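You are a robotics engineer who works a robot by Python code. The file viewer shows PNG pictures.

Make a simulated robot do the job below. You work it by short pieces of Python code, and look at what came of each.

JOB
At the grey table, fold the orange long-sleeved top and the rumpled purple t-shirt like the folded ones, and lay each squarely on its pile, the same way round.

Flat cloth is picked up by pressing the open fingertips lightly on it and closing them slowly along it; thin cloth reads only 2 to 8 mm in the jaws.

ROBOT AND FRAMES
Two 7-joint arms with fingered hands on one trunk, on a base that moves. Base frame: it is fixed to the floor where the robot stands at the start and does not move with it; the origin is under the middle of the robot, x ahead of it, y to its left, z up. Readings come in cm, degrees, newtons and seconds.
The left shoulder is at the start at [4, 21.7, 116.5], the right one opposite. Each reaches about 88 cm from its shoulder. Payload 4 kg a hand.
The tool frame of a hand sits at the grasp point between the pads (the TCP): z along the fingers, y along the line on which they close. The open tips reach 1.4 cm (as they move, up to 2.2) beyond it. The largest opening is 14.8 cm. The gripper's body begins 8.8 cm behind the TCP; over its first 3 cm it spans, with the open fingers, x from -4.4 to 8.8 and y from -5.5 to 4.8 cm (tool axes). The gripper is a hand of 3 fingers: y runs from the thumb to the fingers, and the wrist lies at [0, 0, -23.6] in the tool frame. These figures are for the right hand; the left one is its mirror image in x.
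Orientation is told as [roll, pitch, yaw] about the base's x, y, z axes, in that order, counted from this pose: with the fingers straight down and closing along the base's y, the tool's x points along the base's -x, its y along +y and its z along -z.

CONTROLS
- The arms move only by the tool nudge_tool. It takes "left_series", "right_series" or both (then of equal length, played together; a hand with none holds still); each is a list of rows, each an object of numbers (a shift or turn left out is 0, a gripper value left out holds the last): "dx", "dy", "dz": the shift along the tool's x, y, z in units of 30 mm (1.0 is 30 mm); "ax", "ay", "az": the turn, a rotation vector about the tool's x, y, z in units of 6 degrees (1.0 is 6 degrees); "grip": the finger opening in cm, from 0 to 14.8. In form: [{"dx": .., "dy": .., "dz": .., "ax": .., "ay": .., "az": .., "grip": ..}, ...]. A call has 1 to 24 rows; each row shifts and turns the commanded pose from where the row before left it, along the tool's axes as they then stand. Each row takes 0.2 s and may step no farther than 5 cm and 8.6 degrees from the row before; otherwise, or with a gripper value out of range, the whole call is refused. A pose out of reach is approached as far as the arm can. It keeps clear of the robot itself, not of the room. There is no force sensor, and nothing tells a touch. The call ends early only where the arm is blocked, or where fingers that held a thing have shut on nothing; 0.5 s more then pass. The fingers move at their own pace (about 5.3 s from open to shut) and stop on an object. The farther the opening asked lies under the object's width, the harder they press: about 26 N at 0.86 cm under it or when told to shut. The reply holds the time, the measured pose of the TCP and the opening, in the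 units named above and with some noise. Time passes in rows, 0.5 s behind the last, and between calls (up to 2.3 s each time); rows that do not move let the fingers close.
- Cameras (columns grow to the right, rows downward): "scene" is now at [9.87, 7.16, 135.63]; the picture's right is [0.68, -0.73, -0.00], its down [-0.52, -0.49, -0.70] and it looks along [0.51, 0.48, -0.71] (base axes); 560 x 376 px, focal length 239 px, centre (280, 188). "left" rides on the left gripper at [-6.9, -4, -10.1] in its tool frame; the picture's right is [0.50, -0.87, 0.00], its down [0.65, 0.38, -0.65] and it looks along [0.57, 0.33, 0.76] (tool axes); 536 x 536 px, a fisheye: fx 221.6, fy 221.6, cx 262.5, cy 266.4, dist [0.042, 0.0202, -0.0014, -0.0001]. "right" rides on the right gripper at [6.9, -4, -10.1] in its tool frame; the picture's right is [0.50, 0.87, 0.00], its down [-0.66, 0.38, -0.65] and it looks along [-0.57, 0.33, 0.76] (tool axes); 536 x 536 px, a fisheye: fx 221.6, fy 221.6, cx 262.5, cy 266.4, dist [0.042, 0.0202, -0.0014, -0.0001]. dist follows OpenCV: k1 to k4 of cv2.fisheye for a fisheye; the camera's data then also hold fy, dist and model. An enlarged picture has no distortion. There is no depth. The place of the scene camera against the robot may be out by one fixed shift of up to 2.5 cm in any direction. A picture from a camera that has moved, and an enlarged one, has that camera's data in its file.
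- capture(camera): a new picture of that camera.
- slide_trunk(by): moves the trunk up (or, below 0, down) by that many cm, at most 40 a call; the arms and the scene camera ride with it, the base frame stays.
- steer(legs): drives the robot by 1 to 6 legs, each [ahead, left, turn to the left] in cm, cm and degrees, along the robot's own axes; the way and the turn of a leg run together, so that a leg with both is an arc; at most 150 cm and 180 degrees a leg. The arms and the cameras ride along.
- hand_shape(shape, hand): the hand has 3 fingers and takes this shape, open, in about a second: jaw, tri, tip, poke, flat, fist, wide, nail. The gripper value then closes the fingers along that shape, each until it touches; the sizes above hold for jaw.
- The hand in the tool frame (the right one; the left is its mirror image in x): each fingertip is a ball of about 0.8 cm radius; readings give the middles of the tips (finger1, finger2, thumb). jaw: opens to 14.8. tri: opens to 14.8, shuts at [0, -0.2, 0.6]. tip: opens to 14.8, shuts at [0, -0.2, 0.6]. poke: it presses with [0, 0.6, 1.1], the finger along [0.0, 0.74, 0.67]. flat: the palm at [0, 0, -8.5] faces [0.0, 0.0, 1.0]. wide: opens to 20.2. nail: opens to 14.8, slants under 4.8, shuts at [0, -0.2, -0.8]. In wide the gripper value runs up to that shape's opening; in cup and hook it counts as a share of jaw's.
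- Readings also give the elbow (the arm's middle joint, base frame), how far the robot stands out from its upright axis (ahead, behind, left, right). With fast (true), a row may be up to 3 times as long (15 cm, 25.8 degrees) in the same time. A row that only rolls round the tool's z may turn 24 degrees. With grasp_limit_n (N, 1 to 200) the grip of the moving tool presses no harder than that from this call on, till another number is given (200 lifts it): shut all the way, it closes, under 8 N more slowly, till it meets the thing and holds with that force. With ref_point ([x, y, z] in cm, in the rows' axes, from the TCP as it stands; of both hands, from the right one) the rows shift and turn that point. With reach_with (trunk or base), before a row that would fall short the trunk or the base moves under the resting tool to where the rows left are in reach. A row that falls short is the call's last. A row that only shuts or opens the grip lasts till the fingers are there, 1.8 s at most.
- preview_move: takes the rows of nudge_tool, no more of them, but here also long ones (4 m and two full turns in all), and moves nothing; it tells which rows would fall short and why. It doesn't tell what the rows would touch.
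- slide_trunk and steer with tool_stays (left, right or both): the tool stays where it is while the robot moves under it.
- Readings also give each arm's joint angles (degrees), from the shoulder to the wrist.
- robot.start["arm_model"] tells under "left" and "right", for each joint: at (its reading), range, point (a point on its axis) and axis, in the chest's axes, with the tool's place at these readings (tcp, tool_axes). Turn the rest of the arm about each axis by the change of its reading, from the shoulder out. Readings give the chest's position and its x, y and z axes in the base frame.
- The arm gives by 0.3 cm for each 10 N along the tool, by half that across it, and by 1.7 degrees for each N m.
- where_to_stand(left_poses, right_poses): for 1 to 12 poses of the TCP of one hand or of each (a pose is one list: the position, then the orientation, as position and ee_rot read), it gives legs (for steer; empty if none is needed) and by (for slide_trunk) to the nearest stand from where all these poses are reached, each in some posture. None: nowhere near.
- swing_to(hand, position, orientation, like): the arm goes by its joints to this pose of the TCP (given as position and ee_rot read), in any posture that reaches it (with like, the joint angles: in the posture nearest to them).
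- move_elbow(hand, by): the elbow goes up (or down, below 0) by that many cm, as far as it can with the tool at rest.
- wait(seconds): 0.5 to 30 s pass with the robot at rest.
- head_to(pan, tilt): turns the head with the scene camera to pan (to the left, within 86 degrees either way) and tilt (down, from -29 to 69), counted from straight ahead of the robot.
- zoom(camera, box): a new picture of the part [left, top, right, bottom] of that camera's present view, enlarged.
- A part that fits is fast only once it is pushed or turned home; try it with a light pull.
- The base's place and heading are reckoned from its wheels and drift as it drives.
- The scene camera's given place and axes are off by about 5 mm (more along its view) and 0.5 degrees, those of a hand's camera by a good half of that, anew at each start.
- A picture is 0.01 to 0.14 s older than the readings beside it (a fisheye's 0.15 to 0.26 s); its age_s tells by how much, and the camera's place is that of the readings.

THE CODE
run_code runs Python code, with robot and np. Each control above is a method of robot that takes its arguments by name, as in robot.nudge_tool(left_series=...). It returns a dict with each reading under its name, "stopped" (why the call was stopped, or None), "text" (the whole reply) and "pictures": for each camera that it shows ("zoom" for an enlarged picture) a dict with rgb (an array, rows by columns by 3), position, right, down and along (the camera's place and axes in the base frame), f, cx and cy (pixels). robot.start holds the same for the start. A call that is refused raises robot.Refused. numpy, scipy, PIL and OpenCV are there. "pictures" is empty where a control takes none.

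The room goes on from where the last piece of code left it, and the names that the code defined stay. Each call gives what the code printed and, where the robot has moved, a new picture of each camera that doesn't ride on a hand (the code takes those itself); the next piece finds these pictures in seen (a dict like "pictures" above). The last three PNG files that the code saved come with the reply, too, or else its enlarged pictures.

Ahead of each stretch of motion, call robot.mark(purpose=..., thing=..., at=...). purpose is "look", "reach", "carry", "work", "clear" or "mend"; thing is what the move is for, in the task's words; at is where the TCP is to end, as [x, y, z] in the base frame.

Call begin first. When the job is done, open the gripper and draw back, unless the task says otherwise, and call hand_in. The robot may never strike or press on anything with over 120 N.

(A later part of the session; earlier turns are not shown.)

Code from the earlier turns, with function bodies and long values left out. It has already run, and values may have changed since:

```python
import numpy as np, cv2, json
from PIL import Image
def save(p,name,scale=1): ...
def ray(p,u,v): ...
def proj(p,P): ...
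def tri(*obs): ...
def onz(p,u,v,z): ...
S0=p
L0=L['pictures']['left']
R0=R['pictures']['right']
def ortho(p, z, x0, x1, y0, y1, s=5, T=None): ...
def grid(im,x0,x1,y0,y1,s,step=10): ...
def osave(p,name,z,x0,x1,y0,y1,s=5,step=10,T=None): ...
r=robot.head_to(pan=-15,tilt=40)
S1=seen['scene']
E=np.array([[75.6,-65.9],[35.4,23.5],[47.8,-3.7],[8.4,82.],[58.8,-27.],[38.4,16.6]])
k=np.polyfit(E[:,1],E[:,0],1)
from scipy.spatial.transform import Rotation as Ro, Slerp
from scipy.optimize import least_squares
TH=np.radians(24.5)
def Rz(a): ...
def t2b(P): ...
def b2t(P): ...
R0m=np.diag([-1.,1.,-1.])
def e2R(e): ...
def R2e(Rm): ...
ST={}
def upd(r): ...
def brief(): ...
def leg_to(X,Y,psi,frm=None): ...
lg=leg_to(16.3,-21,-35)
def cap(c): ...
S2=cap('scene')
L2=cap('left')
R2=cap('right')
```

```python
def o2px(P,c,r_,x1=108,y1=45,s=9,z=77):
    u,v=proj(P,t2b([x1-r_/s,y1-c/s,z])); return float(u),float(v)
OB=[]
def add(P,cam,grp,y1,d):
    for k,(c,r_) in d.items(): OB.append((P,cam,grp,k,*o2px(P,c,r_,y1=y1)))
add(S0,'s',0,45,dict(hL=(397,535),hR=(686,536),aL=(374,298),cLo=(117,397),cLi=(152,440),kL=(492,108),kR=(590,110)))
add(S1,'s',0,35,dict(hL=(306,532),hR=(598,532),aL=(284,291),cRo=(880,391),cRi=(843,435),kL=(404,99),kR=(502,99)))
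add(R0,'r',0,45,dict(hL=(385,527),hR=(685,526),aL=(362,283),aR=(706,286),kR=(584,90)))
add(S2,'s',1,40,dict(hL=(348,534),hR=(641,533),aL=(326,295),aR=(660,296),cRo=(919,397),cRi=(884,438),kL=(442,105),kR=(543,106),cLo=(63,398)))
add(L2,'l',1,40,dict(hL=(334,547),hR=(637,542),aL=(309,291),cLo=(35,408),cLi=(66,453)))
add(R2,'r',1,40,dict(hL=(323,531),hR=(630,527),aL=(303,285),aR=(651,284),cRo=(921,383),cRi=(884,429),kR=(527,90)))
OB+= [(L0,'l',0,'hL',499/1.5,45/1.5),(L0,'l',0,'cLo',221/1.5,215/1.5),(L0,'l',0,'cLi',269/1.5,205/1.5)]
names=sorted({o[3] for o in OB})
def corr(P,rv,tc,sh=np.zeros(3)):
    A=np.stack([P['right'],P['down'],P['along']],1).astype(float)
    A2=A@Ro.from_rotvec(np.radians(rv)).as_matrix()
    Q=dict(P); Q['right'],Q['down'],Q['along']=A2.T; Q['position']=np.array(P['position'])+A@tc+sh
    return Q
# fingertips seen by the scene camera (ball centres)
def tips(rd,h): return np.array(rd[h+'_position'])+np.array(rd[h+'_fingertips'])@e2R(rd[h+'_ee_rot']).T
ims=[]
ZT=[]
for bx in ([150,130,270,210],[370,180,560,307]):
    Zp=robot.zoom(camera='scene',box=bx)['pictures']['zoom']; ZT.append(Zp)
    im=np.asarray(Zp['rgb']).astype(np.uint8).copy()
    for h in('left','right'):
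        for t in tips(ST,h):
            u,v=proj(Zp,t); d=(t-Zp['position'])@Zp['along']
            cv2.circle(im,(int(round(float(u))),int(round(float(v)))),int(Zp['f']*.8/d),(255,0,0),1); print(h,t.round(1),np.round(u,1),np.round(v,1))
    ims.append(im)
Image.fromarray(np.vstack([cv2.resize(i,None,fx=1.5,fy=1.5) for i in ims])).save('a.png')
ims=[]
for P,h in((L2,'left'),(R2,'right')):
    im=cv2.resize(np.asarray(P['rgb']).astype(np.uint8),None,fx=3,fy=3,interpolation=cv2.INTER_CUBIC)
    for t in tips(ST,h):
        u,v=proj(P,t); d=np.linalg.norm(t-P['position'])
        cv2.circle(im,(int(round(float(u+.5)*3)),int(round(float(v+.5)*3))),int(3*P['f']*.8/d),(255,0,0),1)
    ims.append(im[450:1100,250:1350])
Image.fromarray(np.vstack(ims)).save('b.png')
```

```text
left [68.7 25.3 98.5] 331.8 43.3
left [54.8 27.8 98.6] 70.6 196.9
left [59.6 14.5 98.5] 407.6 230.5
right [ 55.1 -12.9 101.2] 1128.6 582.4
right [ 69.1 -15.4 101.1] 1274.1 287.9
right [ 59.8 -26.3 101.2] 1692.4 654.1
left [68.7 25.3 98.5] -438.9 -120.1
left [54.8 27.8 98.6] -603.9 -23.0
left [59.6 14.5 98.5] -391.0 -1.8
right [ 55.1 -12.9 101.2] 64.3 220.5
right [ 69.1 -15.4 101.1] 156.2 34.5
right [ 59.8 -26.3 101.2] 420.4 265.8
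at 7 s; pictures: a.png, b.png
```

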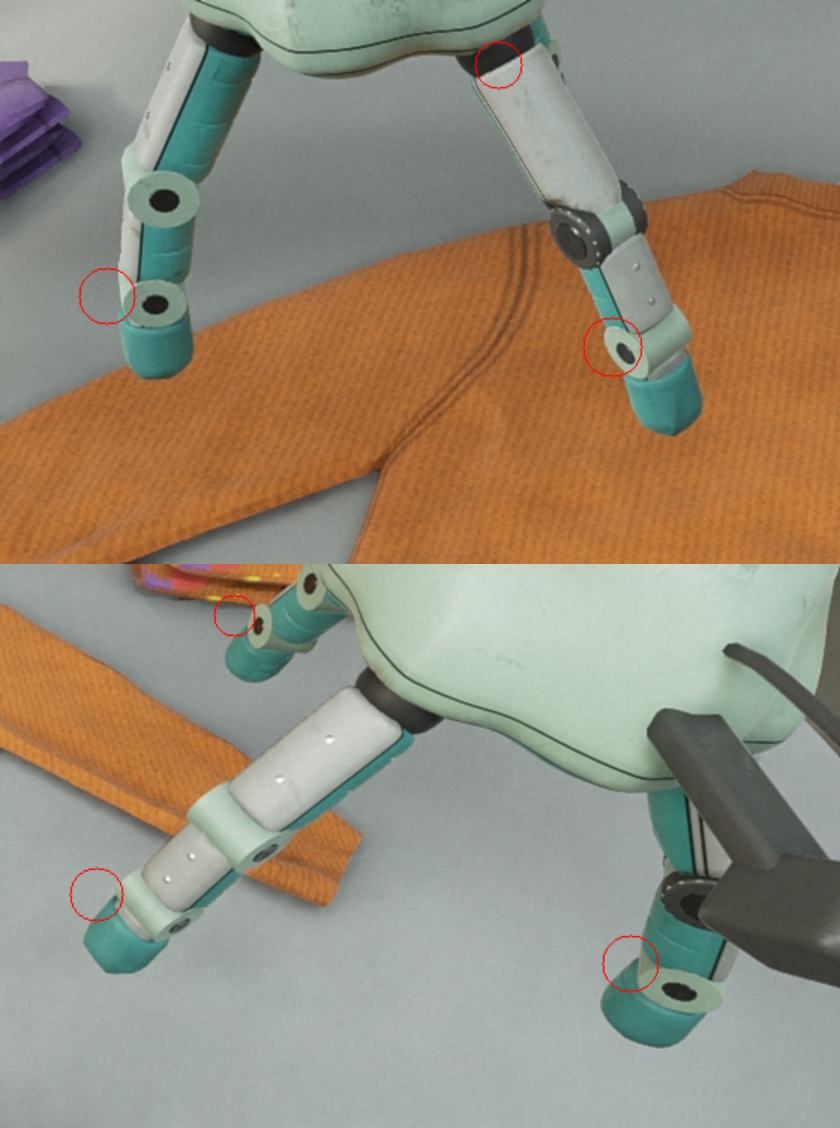

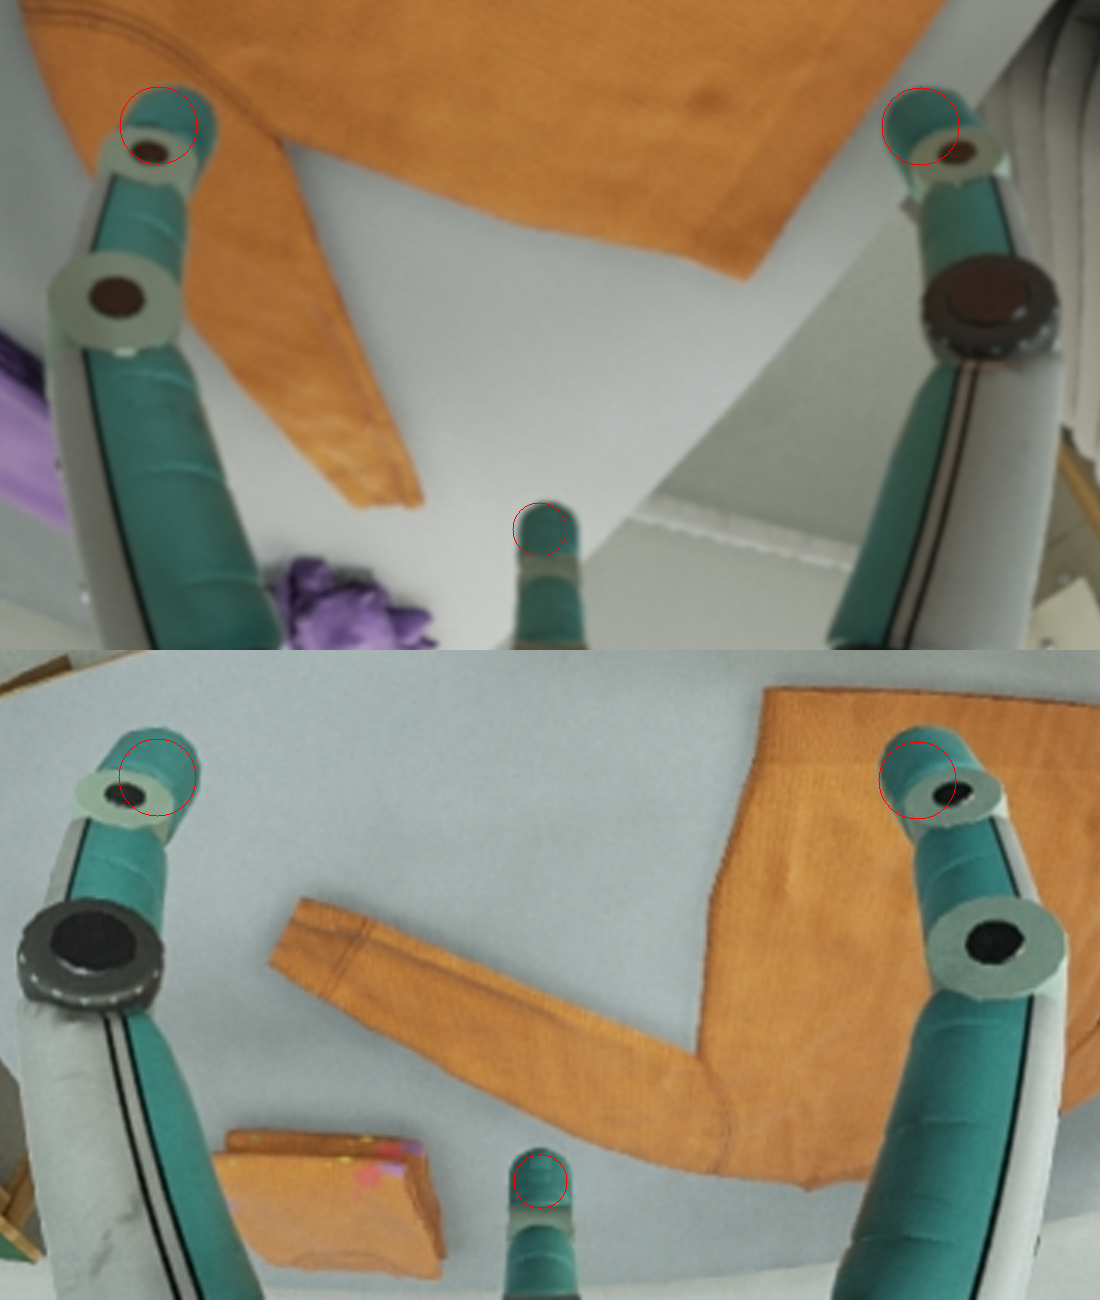

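```python
tl,tr=tips(ST,'left'),tips(ST,'right')
FT=[(ZT[0],tl[1],157/1.5,349/1.5),(ZT[0],tl[2],668/1.5,403/1.5),(ZT[1],tr[0],122/1.5,374/1.5),(ZT[1],tr[1],249/1.5,93/1.5),(ZT[1],tr[2],643/1.5,444/1.5)]
def corrZ(Zp,P,rv,tc,sh):
    A=np.stack([P['right'],P['down'],P['along']],1).astype(float)
    Rw=Ro.from_rotvec(A@np.radians(rv)).as_matrix()
    Q=dict(Zp)
    for k in('right','down','along'): Q[k]=Rw@np.array(Zp[k])
    Q['position']=np.array(Zp['position'])+A@tc+sh
    return Q
print({k:v for k,v in ZT[0].items() if k!='rgb'}); print({k:v for k,v in S2.items() if k!='rgb'})
HD={0:-0.3,1:ST['robot x, y, heading'][2]}
def unpack(x):
    C={'s':(x[0:3],x[3:6]),'l':(x[6:9],x[9:12]),'r':(x[12:15],x[15:18])}
    return C,x[18:21],x[21:24],x[24],x[25:].reshape(-1,2)
def res(x):
    C,sh,dr,z,XY=unpack(x); out=[]
    for P,cam,grp,k,u,v in OB:
        Q=corr(P,*C[cam],Rz(np.radians(HD[grp]))@sh if cam=='s' else np.zeros(3))
        W=t2b([*XY[names.index(k)],z])
        if grp==0: W=Rz(np.radians(dr[2]))@W+np.array([dr[0],dr[1],0])
        uu,vv=proj(Q,W); out+=[(uu-u)/.8,(vv-v)/.8]
    for Zp,W,u,v in FT:
        Q=corrZ(Zp,S2,*C['s'],Rz(np.radians(HD[1]))@sh); uu,vv=proj(Q,W); out+=[(uu-u)/3,(vv-v)/3]
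    out+=list(C['s'][0]/.5)+list(C['s'][1]/.5)+list(C['l'][0]/.35)+list(C['l'][1]/.25)+list(C['r'][0]/.35)+list(C['r'][1]/.25)+list(sh/1.5)+list(dr/np.array([.7,.7,.5]))
    return np.array(out,float)
x0=np.concatenate([np.zeros(24),[78],np.tile([70.,-15.],len(names))])
so=least_squares(res,x0,loss='soft_l1'); C,sh,dr,zc,XY=unpack(so.x)
print(C,sh,dr,zc); print(dict(zip(names,XY.round(1).tolist()))); print(np.round(so.fun,1))
cov=np.linalg.inv(so.jac.T@so.jac); print('sd z',np.sqrt(cov[24,24]))
```

```text
{'position': array([ 34.8 ,  -7.6 , 128.82]), 'right': array([ 4.688e-01, -8.833e-01, -7.000e-04]), 'down': array([-0.6281, -0.3328, -0.7034]), 'along': array([ 0.6211,  0.3302, -0.7108]), 'f': 1117.3, 'cx': 606.7, 'cy': 272.0, 'age_s': 0.097}
{'position': array([ 34.8 ,  -7.6 , 128.82]), 'right': array([ 4.688e-01, -8.833e-01, -7.000e-04]), 'down': array([-0.6281, -0.3328, -0.7034]), 'along': array([ 0.6211,  0.3302, -0.7108]), 'f': 239.4, 'cx': 280.0, 'cy': 188.0, 'age_s': 0.097}
{'s': (array([-0.10436353,  0.32508668, -0.28446631]), array([-0.3452556 , -0.15902583,  0.01340645])), 'l': (array([ 0.45272686, -0.12797073,  0.0273125 ]), array([-0.18360275,  0.05773855, -0.04991614])), 'r': (array([-0.38775866, -0.09606991,  0.12834771]), array([ 0.31111168,  0.0476069 , -0.1141524 ]))} [-0.28502031  1.11340242  1.4994252 ] [-0.05877002 -0.16579378 -0.15399765] 78.73009504400801
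{'aL': [75.5, 4.7], 'aR': [75.3, -32.4], 'cLi': [58.8, 29.4], 'cLo': [63.5, 33.1], 'cRi': [59.7, -57.3], 'cRo': [64.5, -61.2], 'hL': [49.0, 2.2], 'hR': [49.1, -30.1], 'kL': [96.4, -8.3], 'kR': [96.3, -19.2]}
[ 0.2 -0.3  0.2 -0.7  0.6 -0.6 -0.5  1.1 -0.8  1.   0.2  0.2  0.1  0.
  0.3 -0.4 -0.2 -0.2 -0.2 -0.3  0.3  0.4  0.4  0.2 -0.7  0.3 -0.   0.3
  0.2 -0.4 -0.2  0.  -0.1  0.1 -0.   0.6  0.  -0.2  0.4  0.1 -0.5  0.1
 -0.  -0.5  0.6  0.5 -0.1 -0.6  0.   0.3  0.6  0.  -0.3  0.   0.2  1.5
 -1.9  0.4  0.5 -1.5  1.   0.8 -0.4  0.   0.3 -1.5 -0.8 -0.   1.2 -1.1
 -0.4  0.8  0.4  0.1 -0.1 -0.2  0.2  0.4 -0.2  0.3  0.5  0.7 -0.5 -0.2
 -0.6 -0.   0.3 -0.7 -2.1 -0.7  0.2  0.3  0.6  0.2 -0.5  0.2 -0.2  0.7
 -0.6 -0.7 -0.3  0.   1.3 -0.4  0.1 -0.7  0.2 -0.2 -1.1 -0.3  0.4  1.2
  0.2 -0.5 -0.2  0.7  1.  -0.1 -0.2 -0.3]
sd z 0.3722785888009101
at 7 s; pictures: none, as the robot has not moved
```

```python
from scipy.interpolate import PchipInterpolator
CAL={'scene':C['s'],'left':C['l'],'right':C['r']}; SH=sh.copy()
def fixcam(P,c):
    return corr(P,*CAL[c],Rz(np.radians(ST['robot x, y, heading'][2]))@SH if c=='scene' else np.zeros(3))
def cap(c): return fixcam(robot.capture(camera=c)['pictures'][c],c)
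def zoomT(pt,half=45,c='scene',P=None):
    P0=P if P is not None else robot.capture(camera=c)['pictures'][c]
    u,v=proj(fixcam(P0,c),t2b(pt)); H,W=np.asarray(P0['rgb']).shape[:2]
    hw=half; hh=half*H/W
    u=float(np.clip(u,hw,W-hw)); v=float(np.clip(v,hh,H-hh))
    Zp=robot.zoom(camera=c,box=[int(u-hw),int(v-hh),int(u+hw),int(v+hh)])['pictures']['zoom']
    return corrZ(Zp,P0,*CAL[c],Rz(np.radians(ST['robot x, y, heading'][2]))@SH if c=='scene' else np.zeros(3))
def measT(h):
    return np.concatenate([b2t(ST[h+'_position']),R2e(Rz(-TH)@e2R(ST[h+'_ee_rot']))])
CMD={}; GR={'left':14.8,'right':14.8}
def sync(hs=('left','right')):
    for h in hs: CMD[h]=measT(h)
sync()
def traj(h,wps,n):
    # wps: list of (row, [x,y,z,roll,pitch,yaw], grip or None)
    t=[0]+[w[0] for w in wps]; V=[CMD[h].copy()]+[np.array(w[1],float) for w in wps]
    V=np.array(V); V[:,3:]=np.degrees(np.unwrap(np.radians(V[:,3:]),axis=0)) if False else V[:,3:]
    tt=[-1.5]+t+[t[-1]+1.5]; VV=np.vstack([V[:1],V,V[-1:]])
    f=PchipInterpolator(tt,VV); ks=np.minimum(np.arange(1,n+1),t[-1])
    Ps=f(ks)
    tg=[0]+[w[0] for w in wps if len(w)>2 and w[2] is not None]; gg=[GR[h]]+[w[2] for w in wps if len(w)>2 and w[2] is not None]
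    Gs=np.interp(np.arange(1,n+1),tg,gg) if len(tg)>1 else [None]*n
    return Ps,Gs
def torows(p0,Ps,Gs):
    rows=[]; p=p0[:3]; Rm=e2R(p0[3:])
    for P,g in zip(Ps,Gs):
        Rn=e2R(P[3:]); d=Rm.T@(P[:3]-p)/3; a=np.degrees(Ro.from_matrix(Rm.T@Rn).as_rotvec())/6
        row=dict(zip(('dx','dy','dz','ax','ay','az'),[round(float(v),4) for v in (*d,*a)]))
        if g is not None: row['grip']=round(float(np.clip(g,0,14.8)),2)
        rows.append(row); p=P[:3]; Rm=Rn
    return rows
def plan(left=None,right=None):
    W={h:w for h,w in(('left',left),('right',right)) if w}
    n=int(max(w[-1][0] for w in W.values())); out={}
    for h,w in W.items():
        Ps,Gs=traj(h,w,n); out[h]=(Ps,Gs,torows(CMD[h],Ps,Gs))
    return n,out
def pv(left=None,right=None):
    n,out=plan(left,right)
    idx=np.unique(np.round(np.linspace(0,n-1,min(n,24))).astype(int))
    kw={h+'_series':torows(CMD[h],o[0][idx],[None]*len(idx)) for h,o in out.items()}
    for h,o in out.items():
        print(h,'max step',round(max(3*np.linalg.norm([r['dx'],r['dy'],r['dz']]) for r in o[2]),1),'max turn',round(max(6*np.linalg.norm([r['ax'],r['ay'],r['az']]) for r in o[2]),1))
    r=robot.preview_move(**kw); print(r['text']); return r
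def go(left=None,right=None,quiet=False,**kw):
    n,out=plan(left,right); nc=int(np.ceil(n/24)); b=np.round(np.linspace(0,n,nc+1)).astype(int)
    for i in range(nc):
        r=upd(robot.nudge_tool(**{h+'_series':o[2][b[i]:b[i+1]] for h,o in out.items()},**kw))
        for h,o in out.items():
            CMD[h]=o[0][b[i+1]-1].copy()
            if o[1][b[i+1]-1] is not None: GR[h]=float(o[1][b[i+1]-1])
        if r['stopped']:
            print('STOPPED',r['stopped']); print(r['text'][:600]); sync(out.keys()); break
    if not quiet:
        brief()
        for h in out: print(h,'err',(measT(h)-CMD[h]).round(2),'tips',ST[h+'_fingertips'])
    return r
def mark(p,t,at): robot.mark(purpose=p,thing=t,at=t2b(at[:3]).round(1).tolist())
c0=-13.9
Lw=[(7,[78,-20,93,0,0,-15],9),(16,[85.5,c0-17.5,83.5,0,0,0],5.5)]
Rw=[(7,[51,-35,94,0,0,-15],9),(16,[53,c0-13.3,83.5,0,0,0],4.6)]
pv(Lw,Rw)
```

```text
left max step 4.0 max turn 3.7
right max step 2.0 max turn 3.8
left hand would fall short: row 12, 13, 14, 15 (row 12: joint 1, 2 at its end (1 is at the shoulder); short by 0.8 cm and 1.0 degrees; another posture of the arm reaches the last pose; with reach_with the robot looks for a place from which the rows are in reach)
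left fingertips at the last pose, as now bent (base frame): [[95.5, 13.5, 83.1], [82.6, 7.6, 83.1], [94.1, -0.6, 83.1]]
right fingertips at the last pose, as now bent (base frame): [[51.2, -2.0, 83.0], [64.2, 3.9, 83.1], [62.8, -10.3, 83.0]]
at 7 s; pictures: scene
```

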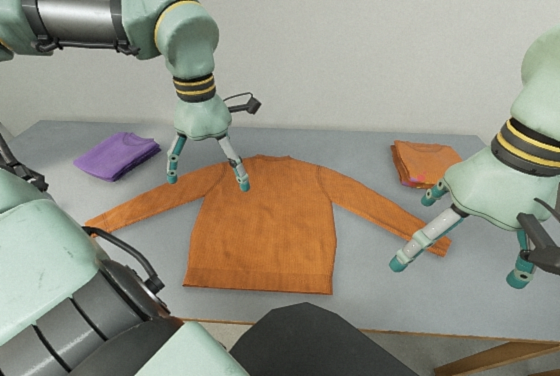

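```python
AM=robot.start['arm_model']
def _rot(ax,a):
    K=np.array([[0,-ax[2],ax[1]],[ax[2],0,-ax[0]],[-ax[1],ax[0],0]]); return np.eye(3)+np.sin(a)*K+(1-np.cos(a))*K@K
AMn={h:dict(at=np.array(m['at']),rng=np.array(m['range']),pt=np.array(m['point']),ax=np.array(m['axis'])/np.linalg.norm(m['axis'],axis=1)[:,None],tcp=np.array(m['tcp']),R=Ro.from_matrix(np.array(m['tool_axes']).T).as_matrix()) for h,m in AM.items()}
def fkc(h,q):
    m=AMn[h]; Rm=np.eye(3); t=np.zeros(3); pts=[]; axs=[]
    for i in range(7):
        pts.append(Rm@m['pt'][i]+t); axs.append(Rm@m['ax'][i])
        Ri=_rot(m['ax'][i],np.radians(q[i]-m['at'][i])); t=t+Rm@(m['pt'][i]-Ri@m['pt'][i]); Rm=Rm@Ri
    return Rm@m['tcp']+t,Rm@m['R'],np.array(pts),np.array(axs)
def chestT(stand=None):
    if stand is None: return b2t(ST['chest position']),Rz(-TH)@np.array(ST['chest axes']).T
    X,Y,psi,z=stand; Rm=Rz(np.radians(psi)); return np.array([X,Y,z])+Rm@np.array([.7,0,0]),Rm
def fkT(h,q,stand=None):
    c,A=chestT(stand); p,Rm,pts,axs=fkc(h,q); return c+A@p,A@Rm,c+pts@A.T
def ik(h,pose,q0,stand=None,it=80):
    c,A=chestT(stand); pt=A.T@(np.array(pose[:3])-c); Rt=A.T@e2R(pose[3:]); q=np.array(q0,float); rg=AMn[h]['rng']
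    for _ in range(it):
        p,Rm,pts,axs=fkc(h,q); e=np.concatenate([(pt-p)/20,Ro.from_matrix(Rt@Rm.T).as_rotvec()])
        if np.linalg.norm(e)<1e-3: return q,True
        J=np.vstack([np.cross(axs,p-pts).T/20,axs.T]); 
        dq=np.degrees(J.T@np.linalg.solve(J@J.T+1e-3*np.eye(6),e))
        lim=((q>=rg[:,1]-1.01)&(dq>0))|((q<=rg[:,0]+1.01)&(dq<0))
        if lim.any():
            J[:,lim]=0; dq=np.degrees(J.T@np.linalg.solve(J@J.T+1e-3*np.eye(6),e))
        dq*=min(1,20/max(abs(dq).max(),1e-9)); q=np.clip(q+dq,rg[:,0]+1,rg[:,1]-1)
    return q,False
def iks(h,pose,stand=None,n=60,seed=0):
    rs=np.random.RandomState(seed); rg=AMn[h]['rng']; out=[]
    for _ in range(n):
        q,ok=ik(h,pose,rs.uniform(rg[:,0],rg[:,1]),stand)
        if ok and not any(abs(q-o).max()<20 for o in out): out.append(q)
    return out
def margin(h,q): rg=AMn[h]['rng']; return np.minimum(q-rg[:,0],rg[:,1]-q).min()
for h in('left','right'):
    p_,R_,pts=fkT(h,ST[h+'_joint angles']); print(h,p_.round(2),R2e(R_).round(1),measT(h).round(2),pts[3].round(1))
for yaw in (0,):
    for q in sorted(iks('left',[85.5,c0-17.5,80.5,0,0,yaw]),key=lambda q:-margin('left',q)): print(yaw,q.round(0),margin('left',q).round(0),fkT('left',q)[2][3].round(0))
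```

```text
left [64.51 -4.7  99.4 ] [  0.   -0.1 -34.3] [ 64.89  -4.77  99.13  -0.1    0.1  -34.4 ] [ 52.8  20.6 125. ]
right [ 47.8  -41.89 101.99] [  0.   -0.  -34.7] [ 4.8230e+01 -4.1950e+01  1.0176e+02 -1.0000e-01  2.0000e-01 -3.4700e+01] [ 33.6 -64.8 118.2]
0 [  69.   -9.   49.   55.   80.  133. -137.] 14.0 [ 58. -28.  99.]
0 [  72.  -11.   56.   54.  -11. -128.  136.] 12.0 [ 58. -29. 100.]
0 [  62.    2.   17.   54.  100.  153. -137.] 11.0 [ 61. -23.  95.]
0 [ 102.   -8.  136.   55.   30.   75. -109.] 11.0 [ 60. -28. 115.]
0 [ 88. -15.  98.  54. -63. -98. 115.] 8.0 [ 58. -31. 108.]
0 [ 100.   27. -131.   55.  143.  -79.  165.] 7.0 [ 68. -12. 114.]
0 [  73.   29.  -59.   55. -158.  122.  -78.] 6.0 [ 67. -11. 101.]
0 [ 103.   23. -143.   55.  -68.   73.  -62.] 4.0 [ 67. -14. 115.]
0 [  64.   21.  -29.   55.  162.  142. -101.] 2.0 [ 65. -14.  97.]
0 [  67.   24.  -40.   55.   99. -135. -171.] 1.0 [ 66. -12.  98.]
0 [  61.   14.  -10.   55.   81. -153. -171.] 1.0 [ 63. -17.  95.]
at 7 s; pictures: none, as the robot has not moved
```

```python
def swing(h,pose,like):
    Rb=Rz(TH)@e2R(pose[3:])
    r=upd(robot.swing_to(hand=h,position=t2b(pose[:3]).round(2).tolist(),orientation=R2e(Rb).round(2).tolist(),like=[float(v) for v in like]))
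    CMD[h]=np.array(pose,float); brief(); return r
tg=[83,c0-15,91,0,0,0]
q,ok=ik('left',tg,[88,32,-100,55,-110,98,-70]); print(q.round(0),ok)
q0=np.array(ST['left_joint angles'])
for s in np.linspace(0,1,6):
    p_,R_,pts=fkT('left',q0+(q-q0)*s); print(p_.round(0),R2e(R_).round(0),pts[3].round(0))
mark('reach','orange top, right sleeve root and hem corner',[85.5,c0-17.5,83.5])
swing('left',tg,q)
Lw=[(3,[84,c0-16,89,0,0,0],11),(17,[85.5,c0-17.5,83.5,0,0,0],5.5)]
Rw=[(7,[51,-35,94,0,0,-15],9),(17,[53,c0-13.3,83.5,0,0,0],4.6)]
pv(Lw,Rw)
```

```text
[ 101.   38. -103.   69. -114.  107.  -60.] True
[65. -5. 99.] [  0.  -0. -34.] [ 53.  21. 125.]
[69. -3. 95.] [-14.   1. -15.] [ 53.  24. 115.]
[72. -7. 88.] [-23.   9.  -6.] [ 57.  21. 107.]
[ 75. -16.  84.] [-23.  15.  -5.] [ 62.  14. 103.]
[ 78. -24.  85.] [-14.  13.  -4.] [ 67.   4. 106.]
[ 83. -29.  91.] [-0. -0.  0.] [ 68.  -5. 115.]
left T [ 83.02 -28.91  90.95] [-0.1  0.1  0.2] w 14.78 q [102.2, 39.2, -103.0, 70.7, -113.4, 106.7, -58.9] elb [ 68.  -5. 115.]
right T [ 48.23 -41.95 101.75] [ -0.1   0.2 -34.7] w 14.78 q [102.6, 12.0, -74.1, 107.3, -119.5, 130.2, 142.3] elb [ 34. -65. 118.]
t 12.4 base T [ 15.9 -20.6] -34.3 chest z 109.41 stopped None
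left max step 1.1 max turn 0.0
right max step 2.0 max turn 3.8
every row is in reach
left fingertips at the last pose, as now bent (base frame): [[95.6, 13.6, 82.9], [82.6, 7.7, 82.9], [94.2, -0.6, 82.9]]
right fingertips at the last pose, as now bent (base frame): [[51.3, -2.0, 83.0], [64.2, 3.8, 83.0], [62.8, -10.3, 83.0]]
at 12 s; pictures: scene
```

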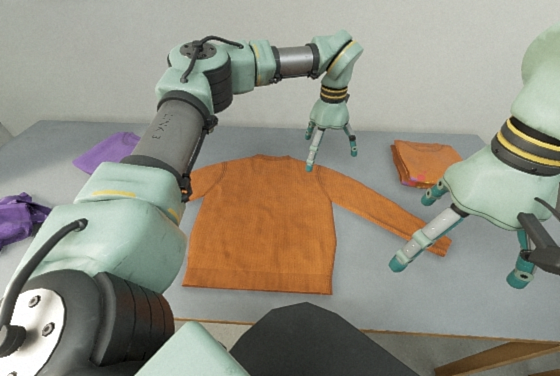

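```python
L3=cap('left'); PZ1=zoomT([92,-66,83],45)
go(Lw,Rw)
L4=cap('left'); R4=cap('right'); S4=cap('scene')
def side(name,*ims,h=700):
    out=[]
    for i in ims:
        a=np.asarray(i['rgb'] if isinstance(i,dict) else i).astype(np.uint8); out.append(cv2.resize(a,(int(a.shape[1]*h/a.shape[0]),h),interpolation=cv2.INTER_CUBIC))
    Image.fromarray(np.hstack(out)).save(name)
side('a.png',L4,R4)
side('b.png',PZ1,L3,h=600)
ZC=78.7
side('c.png',grid(ortho(R4,ZC,44,64,-38,-18,30,t2b),44,64,-38,-18,30,2),grid(ortho(L4,ZC,70,100,-46,-16,20,t2b),70,100,-46,-16,20,2),h=600)
```

```text
left T [ 85.48 -31.35  83.5 ] [-0.1  0.1  0.2] w 5.47 q [93.2, 33.0, -102.0, 58.4, -112.7, 99.0, -61.1] elb [ 68.  -9. 111.]
right T [ 52.89 -27.19  83.55] [ 0.1  0.  -0.2] w 4.66 q [86.3, -10.4, -90.3, 98.1, -129.7, 110.6, 128.3] elb [ 42. -53. 107.]
t 17.0 base T [ 15.9 -20.6] -34.3 chest z 109.41 stopped None
left err [-0.02  0.05  0.   -0.1   0.1   0.2 ] tips [[-2.96, 1.76, 0.63], [2.99, 1.73, 0.6], [-0.02, -3.51, 0.63]]
right err [-0.11  0.01  0.05  0.1   0.   -0.2 ] tips [[2.72, 1.56, 0.59], [-2.74, 1.57, 0.62], [-0.02, -3.06, 0.64]]
at 17 s; pictures: scene, a.png, b.png, c.png
```

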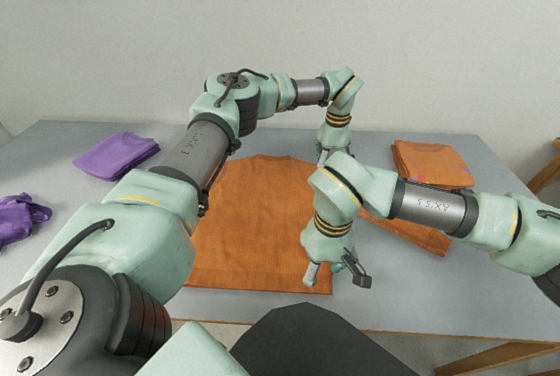

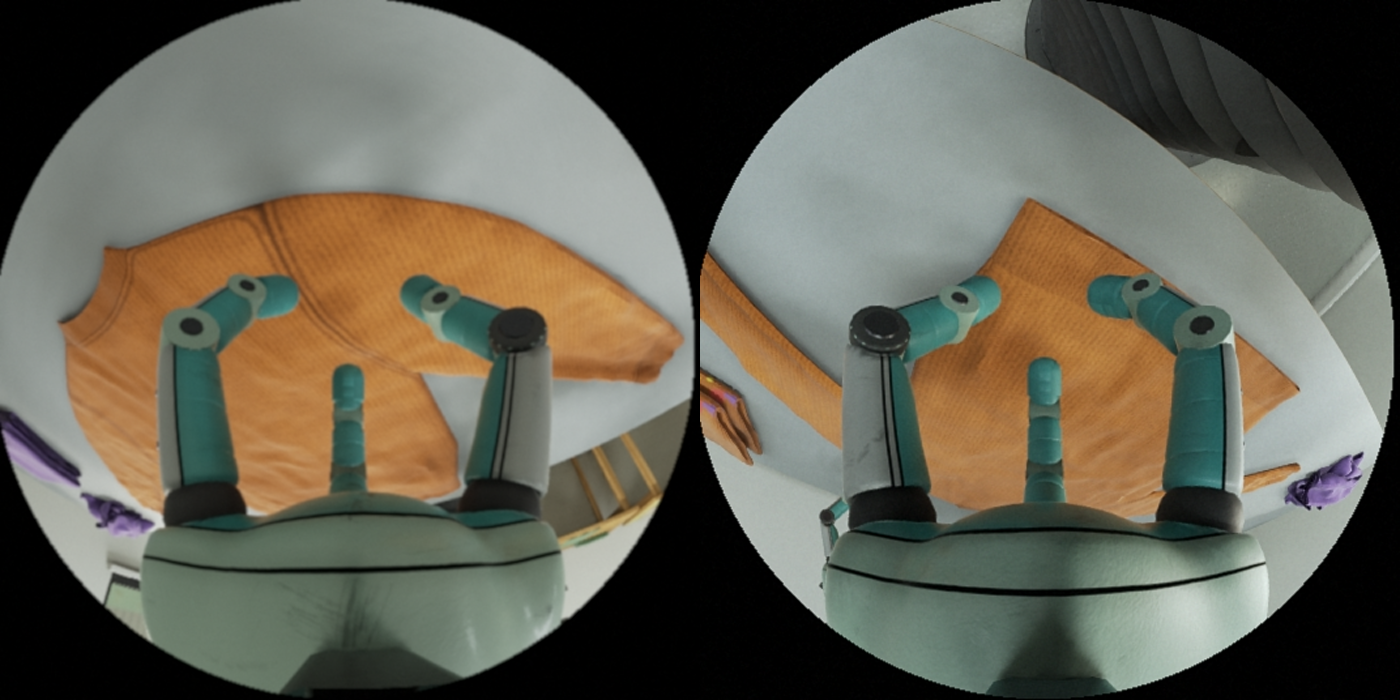

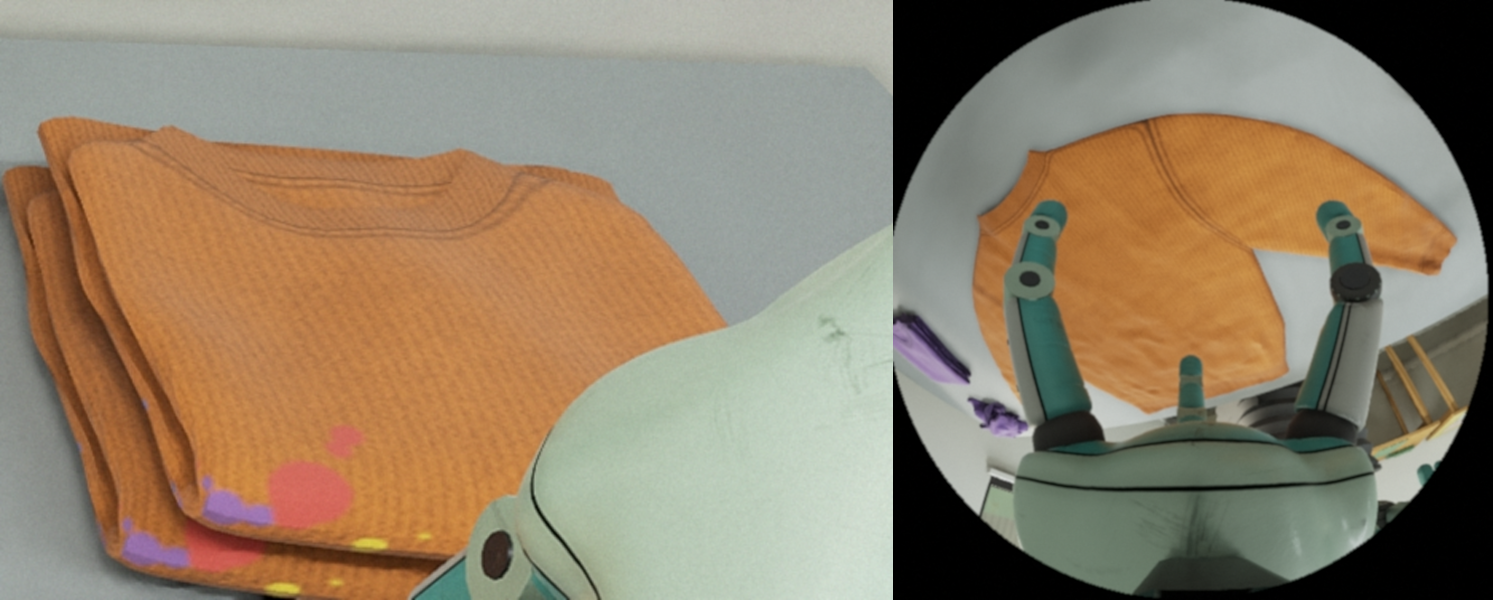

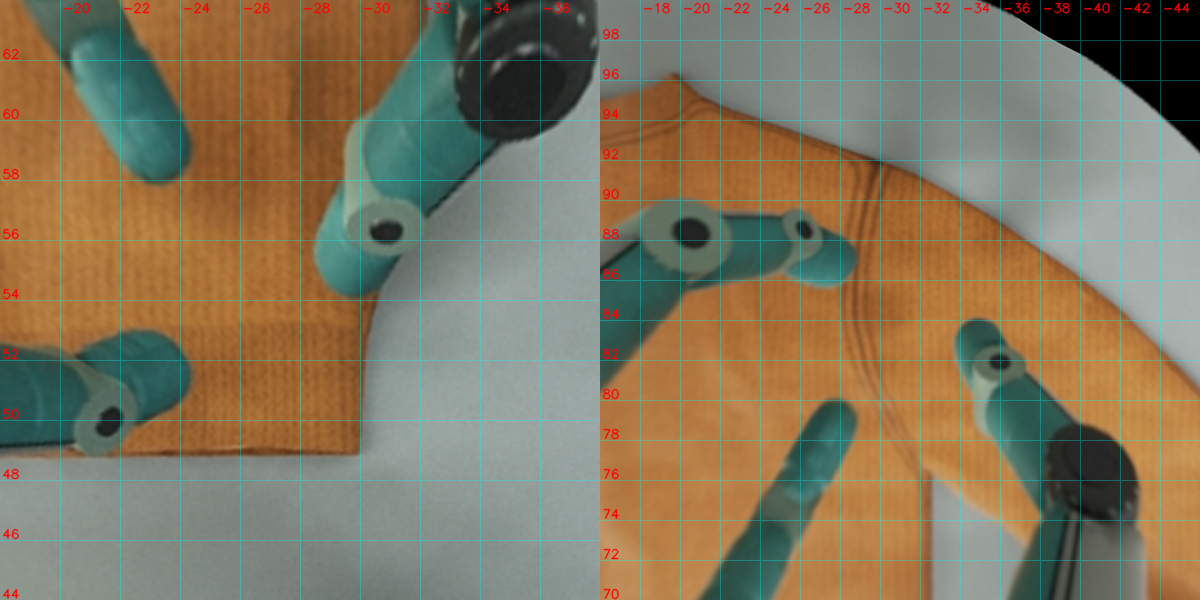

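```python
def hp(im,s1=1.5,s2=10):
    g=cv2.cvtColor(im,cv2.COLOR_RGB2GRAY).astype(np.float32); return cv2.GaussianBlur(g,(0,0),s1)-cv2.GaussianBlur(g,(0,0),s2)
def zmatch(A,B,box,zs,s=15):
    out=[]
    for z in zs:
        a=hp(ortho(A,z,*box,s,t2b)); b=hp(ortho(B,z,*box,s,t2b)); m=int(s*1.2)
        cc=cv2.matchTemplate(a,b[m:-m,m:-m],cv2.TM_CCOEFF_NORMED); _,mx,_,loc=cv2.minMaxLoc(cc)
        out.append((round(float(z),2),round(float(cc[m,m]),2),round(mx,2),round((loc[0]-m)/s,2),round((loc[1]-m)/s,2)))
    return out
zs=np.arange(77.8,79.5,.2)
for o in zmatch(L3,L4,(89.5,98,-36,-16),zs): print('L',o)
R2c=fixcam(R2,'right')
for o in zmatch(R2c,R4,(45,53.5,-34,-25),zs): print('R',o)
side('a.png',zoomT([89,-29,78.7],70,'left'),zoomT([51,-27,78.7],70,'right'))
```

```text
L (77.8, 0.88, 0.95, 0.13, 0.13)
L (78.0, 0.86, 0.94, 0.07, 0.13)
L (78.2, 0.81, 0.94, 0.0, 0.13)
L (78.4, 0.74, 0.93, 0.0, 0.2)
L (78.6, 0.67, 0.93, -0.07, 0.2)
L (78.8, 0.58, 0.92, -0.13, 0.2)
L (79.0, 0.49, 0.91, -0.2, 0.2)
L (79.2, 0.4, 0.91, -0.2, 0.27)
L (79.4, 0.31, 0.9, -0.33, 0.27)
R (77.8, 0.53, 0.92, -0.07, -0.4)
R (78.0, 0.56, 0.92, 0.0, -0.4)
R (78.2, 0.57, 0.92, 0.07, -0.4)
R (78.4, 0.57, 0.92, 0.13, -0.33)
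R (78.6, 0.56, 0.92, 0.13, -0.33)
R (78.8, 0.53, 0.92, 0.2, -0.33)
R (79.0, 0.5, 0.92, 0.27, -0.33)
R (79.2, 0.47, 0.91, 0.33, -0.33)
R (79.4, 0.43, 0.9, 0.4, -0.33)
at 17 s; pictures: a.png
```

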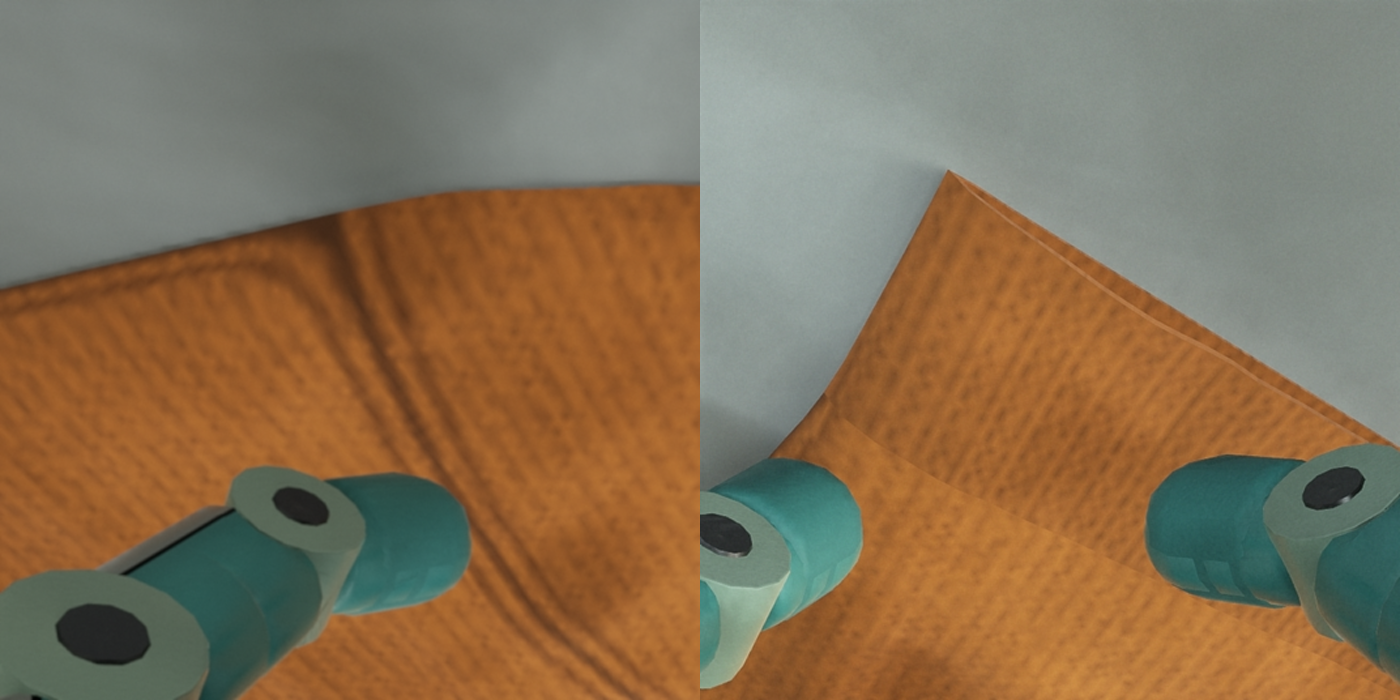

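```python
mark('reach','orange top, right sleeve root and hem corner',[85.5,c0-17.5,79.3])
go([(4,[85.5,c0-17.5,79.9,0,0,0]),(6,[85.5,c0-17.5,79.3,0,0,0])],[(4,[52.7,-26.8,79.9,0,0,0]),(6,[52.7,-26.8,79.3,0,0,0])])
side('a.png',zoomT([85.5,-31,78.2],90,'left'),zoomT([52.5,-27,78.2],90,'right'))
```

```text
left T [ 85.45 -31.43  79.72] [-0.1 -0.1  0.2] w 5.58 q [89.0, 32.2, -101.4, 56.7, -112.9, 94.9, -59.9] elb [ 68. -10. 108.]
right T [ 52.57 -26.76  79.6 ] [ 0.2  0.  -0.2] w 4.69 q [82.0, -10.8, -93.7, 97.3, -132.7, 107.6, 129.8] elb [ 42. -53. 104.]
t 18.8 base T [ 15.9 -20.6] -34.3 chest z 109.42 stopped None
left err [-0.05 -0.03  0.42 -0.1  -0.1   0.2 ] tips [[-3.03, 1.83, 0.47], [3.03, 1.81, 0.49], [-0.02, -3.51, 0.63]]
right err [-0.13  0.04  0.3   0.2   0.   -0.2 ] tips [[2.74, 1.54, 0.49], [-2.67, 1.46, 0.63], [-0.02, -3.06, 0.64]]
at 19 s; pictures: scene, a.png
```

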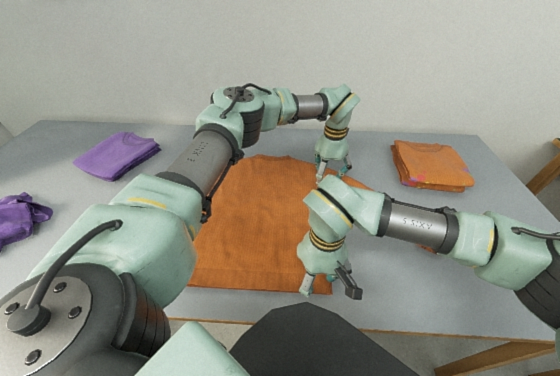

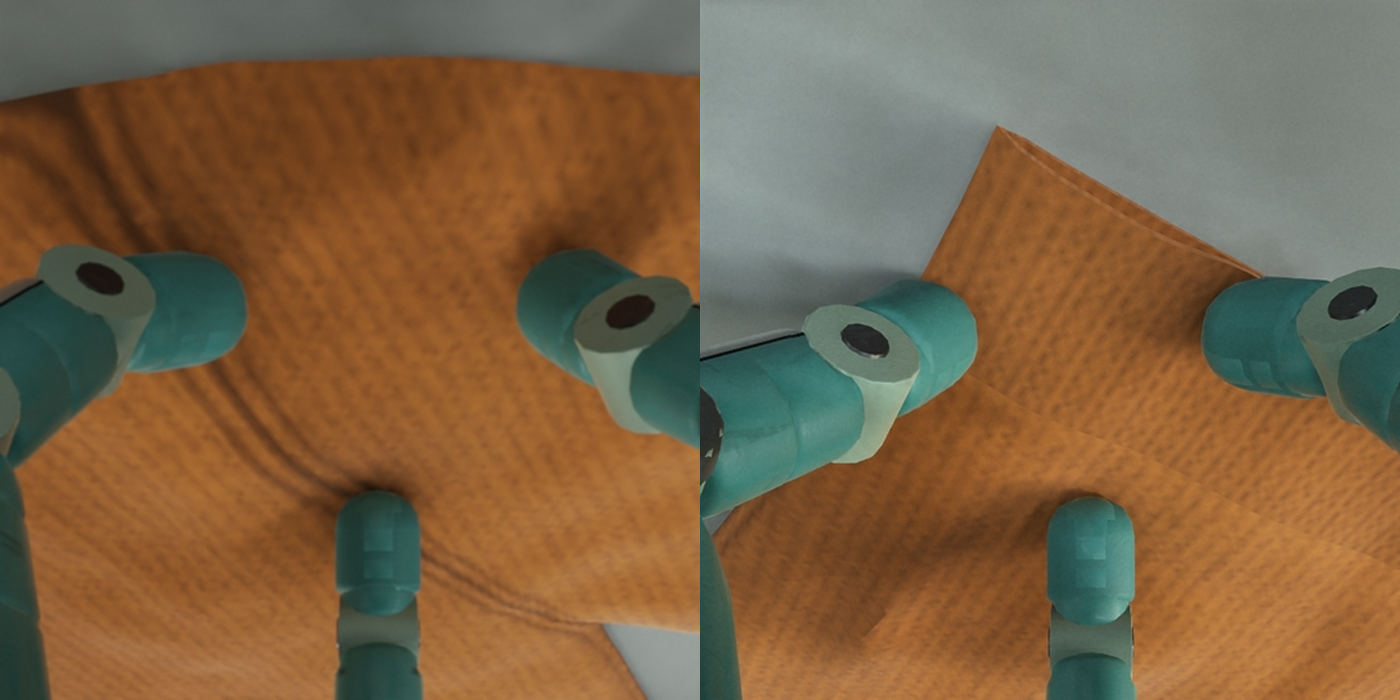

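```python
go([(2,[85.5,c0-17.5,79.5,0,0,0],5.0),(13,[85.5,c0-17.0,79.5,0,0,0],0),(15,[85.5,c0-17.0,79.5,0,0,0],0)],
   [(2,[52.7,-26.8,79.45,0,0,0],4.2),(13,[52.7,-26.0,79.45,0,0,0],0),(15,[52.7,-26.0,79.45,0,0,0],0)])
side('a.png',zoomT([85.5,-31,78.2],110,'left'),zoomT([52.5,-27,78.2],110,'right'))
side('b.png',zoomT([52.5,-27,79],45),h=600)
```

```text
STOPPED stopped in row 3 (right hand): the held thing left the tool; the commanded pose is now the measured one
time_s: 20.0
left_position: [90.76, 6.87, 79.54]
left_ee_rot: [-0.1, 0.0, 24.7]
left_width: 2.38
left_shape: jaw
left_fingertips: [[-1.13, 0.74, 0.2], [1.17, 0.67, 0.2], [0.03, -1.72, 0.31]]
left_joint angles: [88.9, 32.5, -101.4, 57.1, -112.9, 94.8, -59.6]
left_elbow: [65.9, 19.7, 108.3]
right_position: [58.99, -2.6, 79.64]
right_ee_rot: [0.1, 0.0, 24.3]
right_width: 3.62
right_shape: jaw
right_fingertips: [[2.13, 1.18, 0.49], [-2.24, 1.29, 0.53], [0.03, -2.58, 0.62]]
right_joint angles: [82.1, -10.7, -93.7, 97.5, -132.7, 107.8, 129.9]
right_elbow: [59.7, -30.6, 104.4]
left joints allow a tur
left T [ 85.44 -31.39  79.54] [-0.1  0.   0.2] w 2.38 q [88.9, 32.5, -101.4, 57.1, -112.9, 94.8, -59.6] elb [ 68.  -9. 108.]
right T [ 52.6  -26.83  79.64] [ 0.1  0.  -0.2] w 3.62 q [82.1, -10.7, -93.7, 97.5, -132.7, 107.8, 129.9] elb [ 42. -53. 104.]
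t 20.0 base T [ 15.9 -20.6] -34.3 chest z 109.41 stopped stopped in row 3 (right hand): the held thing left the tool; the commanded pose is now the measured one
left err [0. 0. 0. 0. 0. 0.] tips [[-1.13, 0.74, 0.2], [1.17, 0.67, 0.2], [0.03, -1.72, 0.31]]
right err [0. 0. 0. 0. 0. 0.] tips [[2.13, 1.18, 0.49], [-2.24, 1.29, 0.53], [0.03, -2.58, 0.62]]
at 20 s; pictures: scene, a.png, b.png
```

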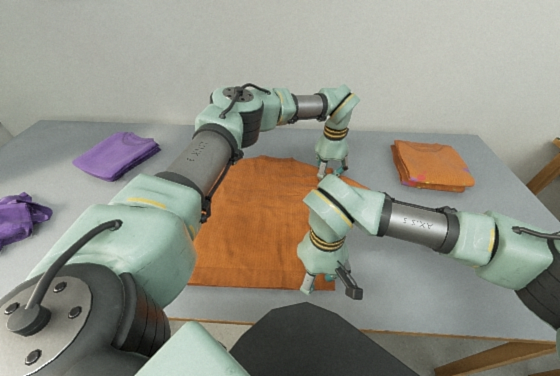

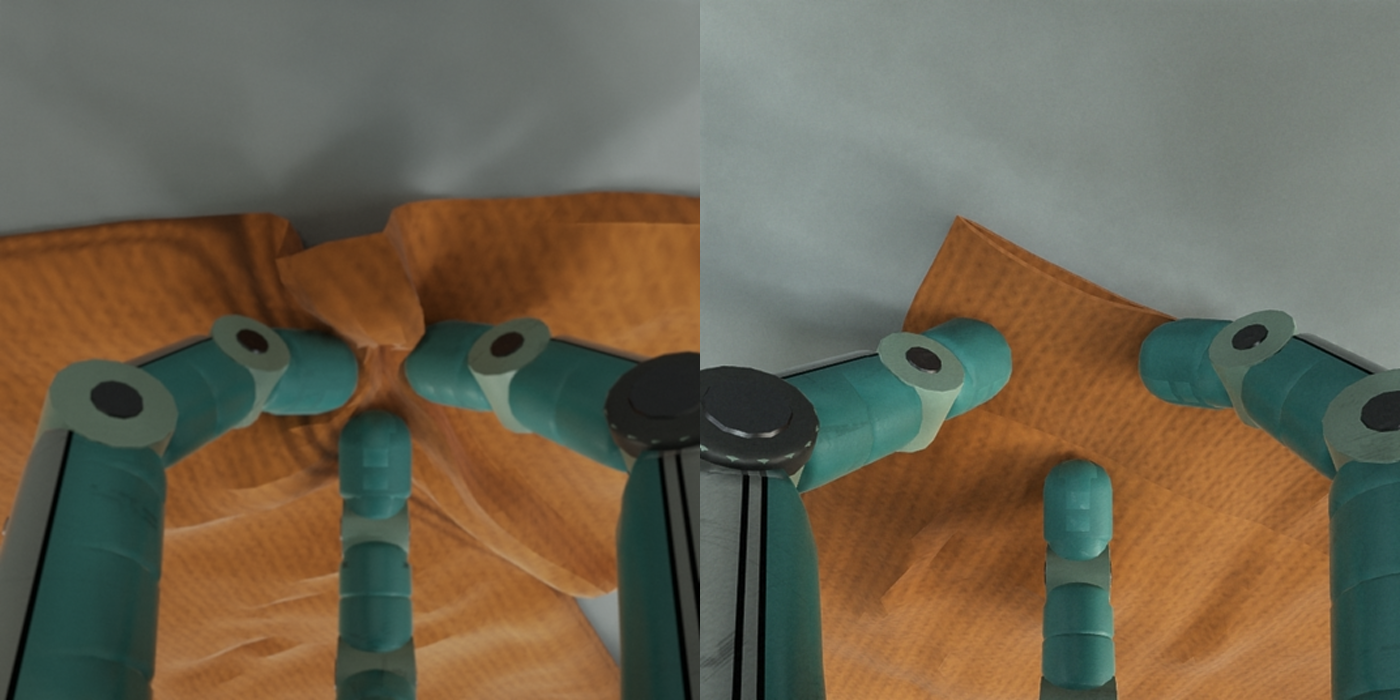

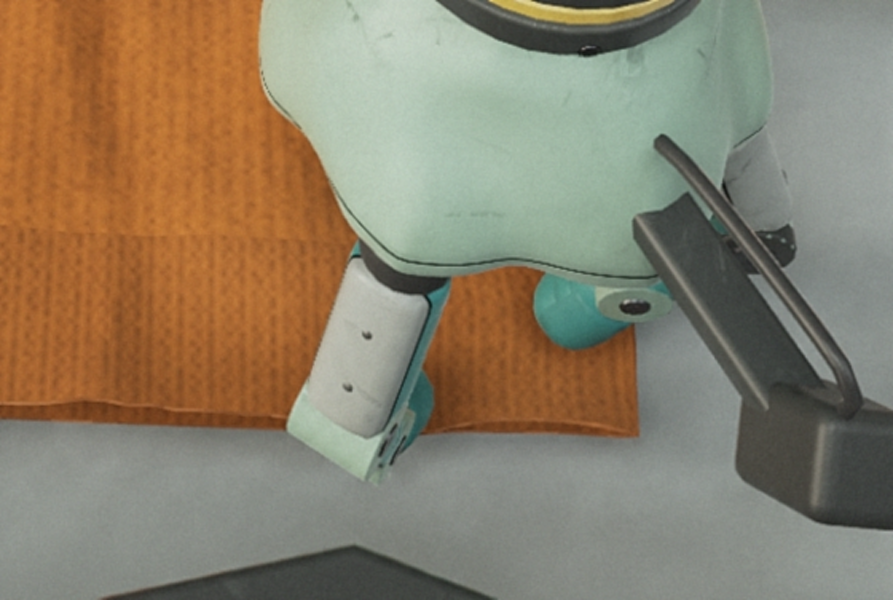

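```python
GR['left']=2.3; GR['right']=3.6
go([(1,[85.45,-31.39,79.5,0,0,0],0),(10,[85.45,-31.39,79.5,0,0,0],0)],
   [(1,[52.6,-26.8,79.45,0,0,0],3.2),(8,[52.7,-26.3,79.45,0,0,0],0),(10,[52.7,-26.3,79.45,0,0,0],0)])
side('a.png',zoomT([85.5,-31,78.2],110,'left'),zoomT([52.5,-27,78.2],110,'right'))
ZT_=78.3
osave(cap('scene'),'b.png',ZT_,38,108,-70,40,9,5,t2b)
```

```text
left T [ 85.45 -31.39  79.55] [-0.1  0.1  0.2] w 1.66 q [89.0, 32.4, -101.4, 57.1, -112.9, 94.9, -59.7] elb [ 68.  -9. 108.]
right T [ 52.67 -26.27  79.44] [ 0.   0.  -0.2] w 0.97 q [81.9, -11.6, -93.9, 96.8, -132.8, 107.7, 130.1] elb [ 42. -52. 104.]
t 22.8 base T [ 15.9 -20.6] -34.3 chest z 109.41 stopped None
left err [-0.   -0.    0.05 -0.1   0.1   0.2 ] tips [[-0.81, 0.53, 0.18], [0.66, 0.42, 0.31], [0.08, -0.97, 0.35]]
right err [-0.03  0.03 -0.01  0.    0.   -0.2 ] tips [[0.56, 0.45, 0.25], [-0.45, 0.42, 0.18], [-0.03, -0.5, 0.35]]
at 23 s; pictures: scene, a.png, b.png
```

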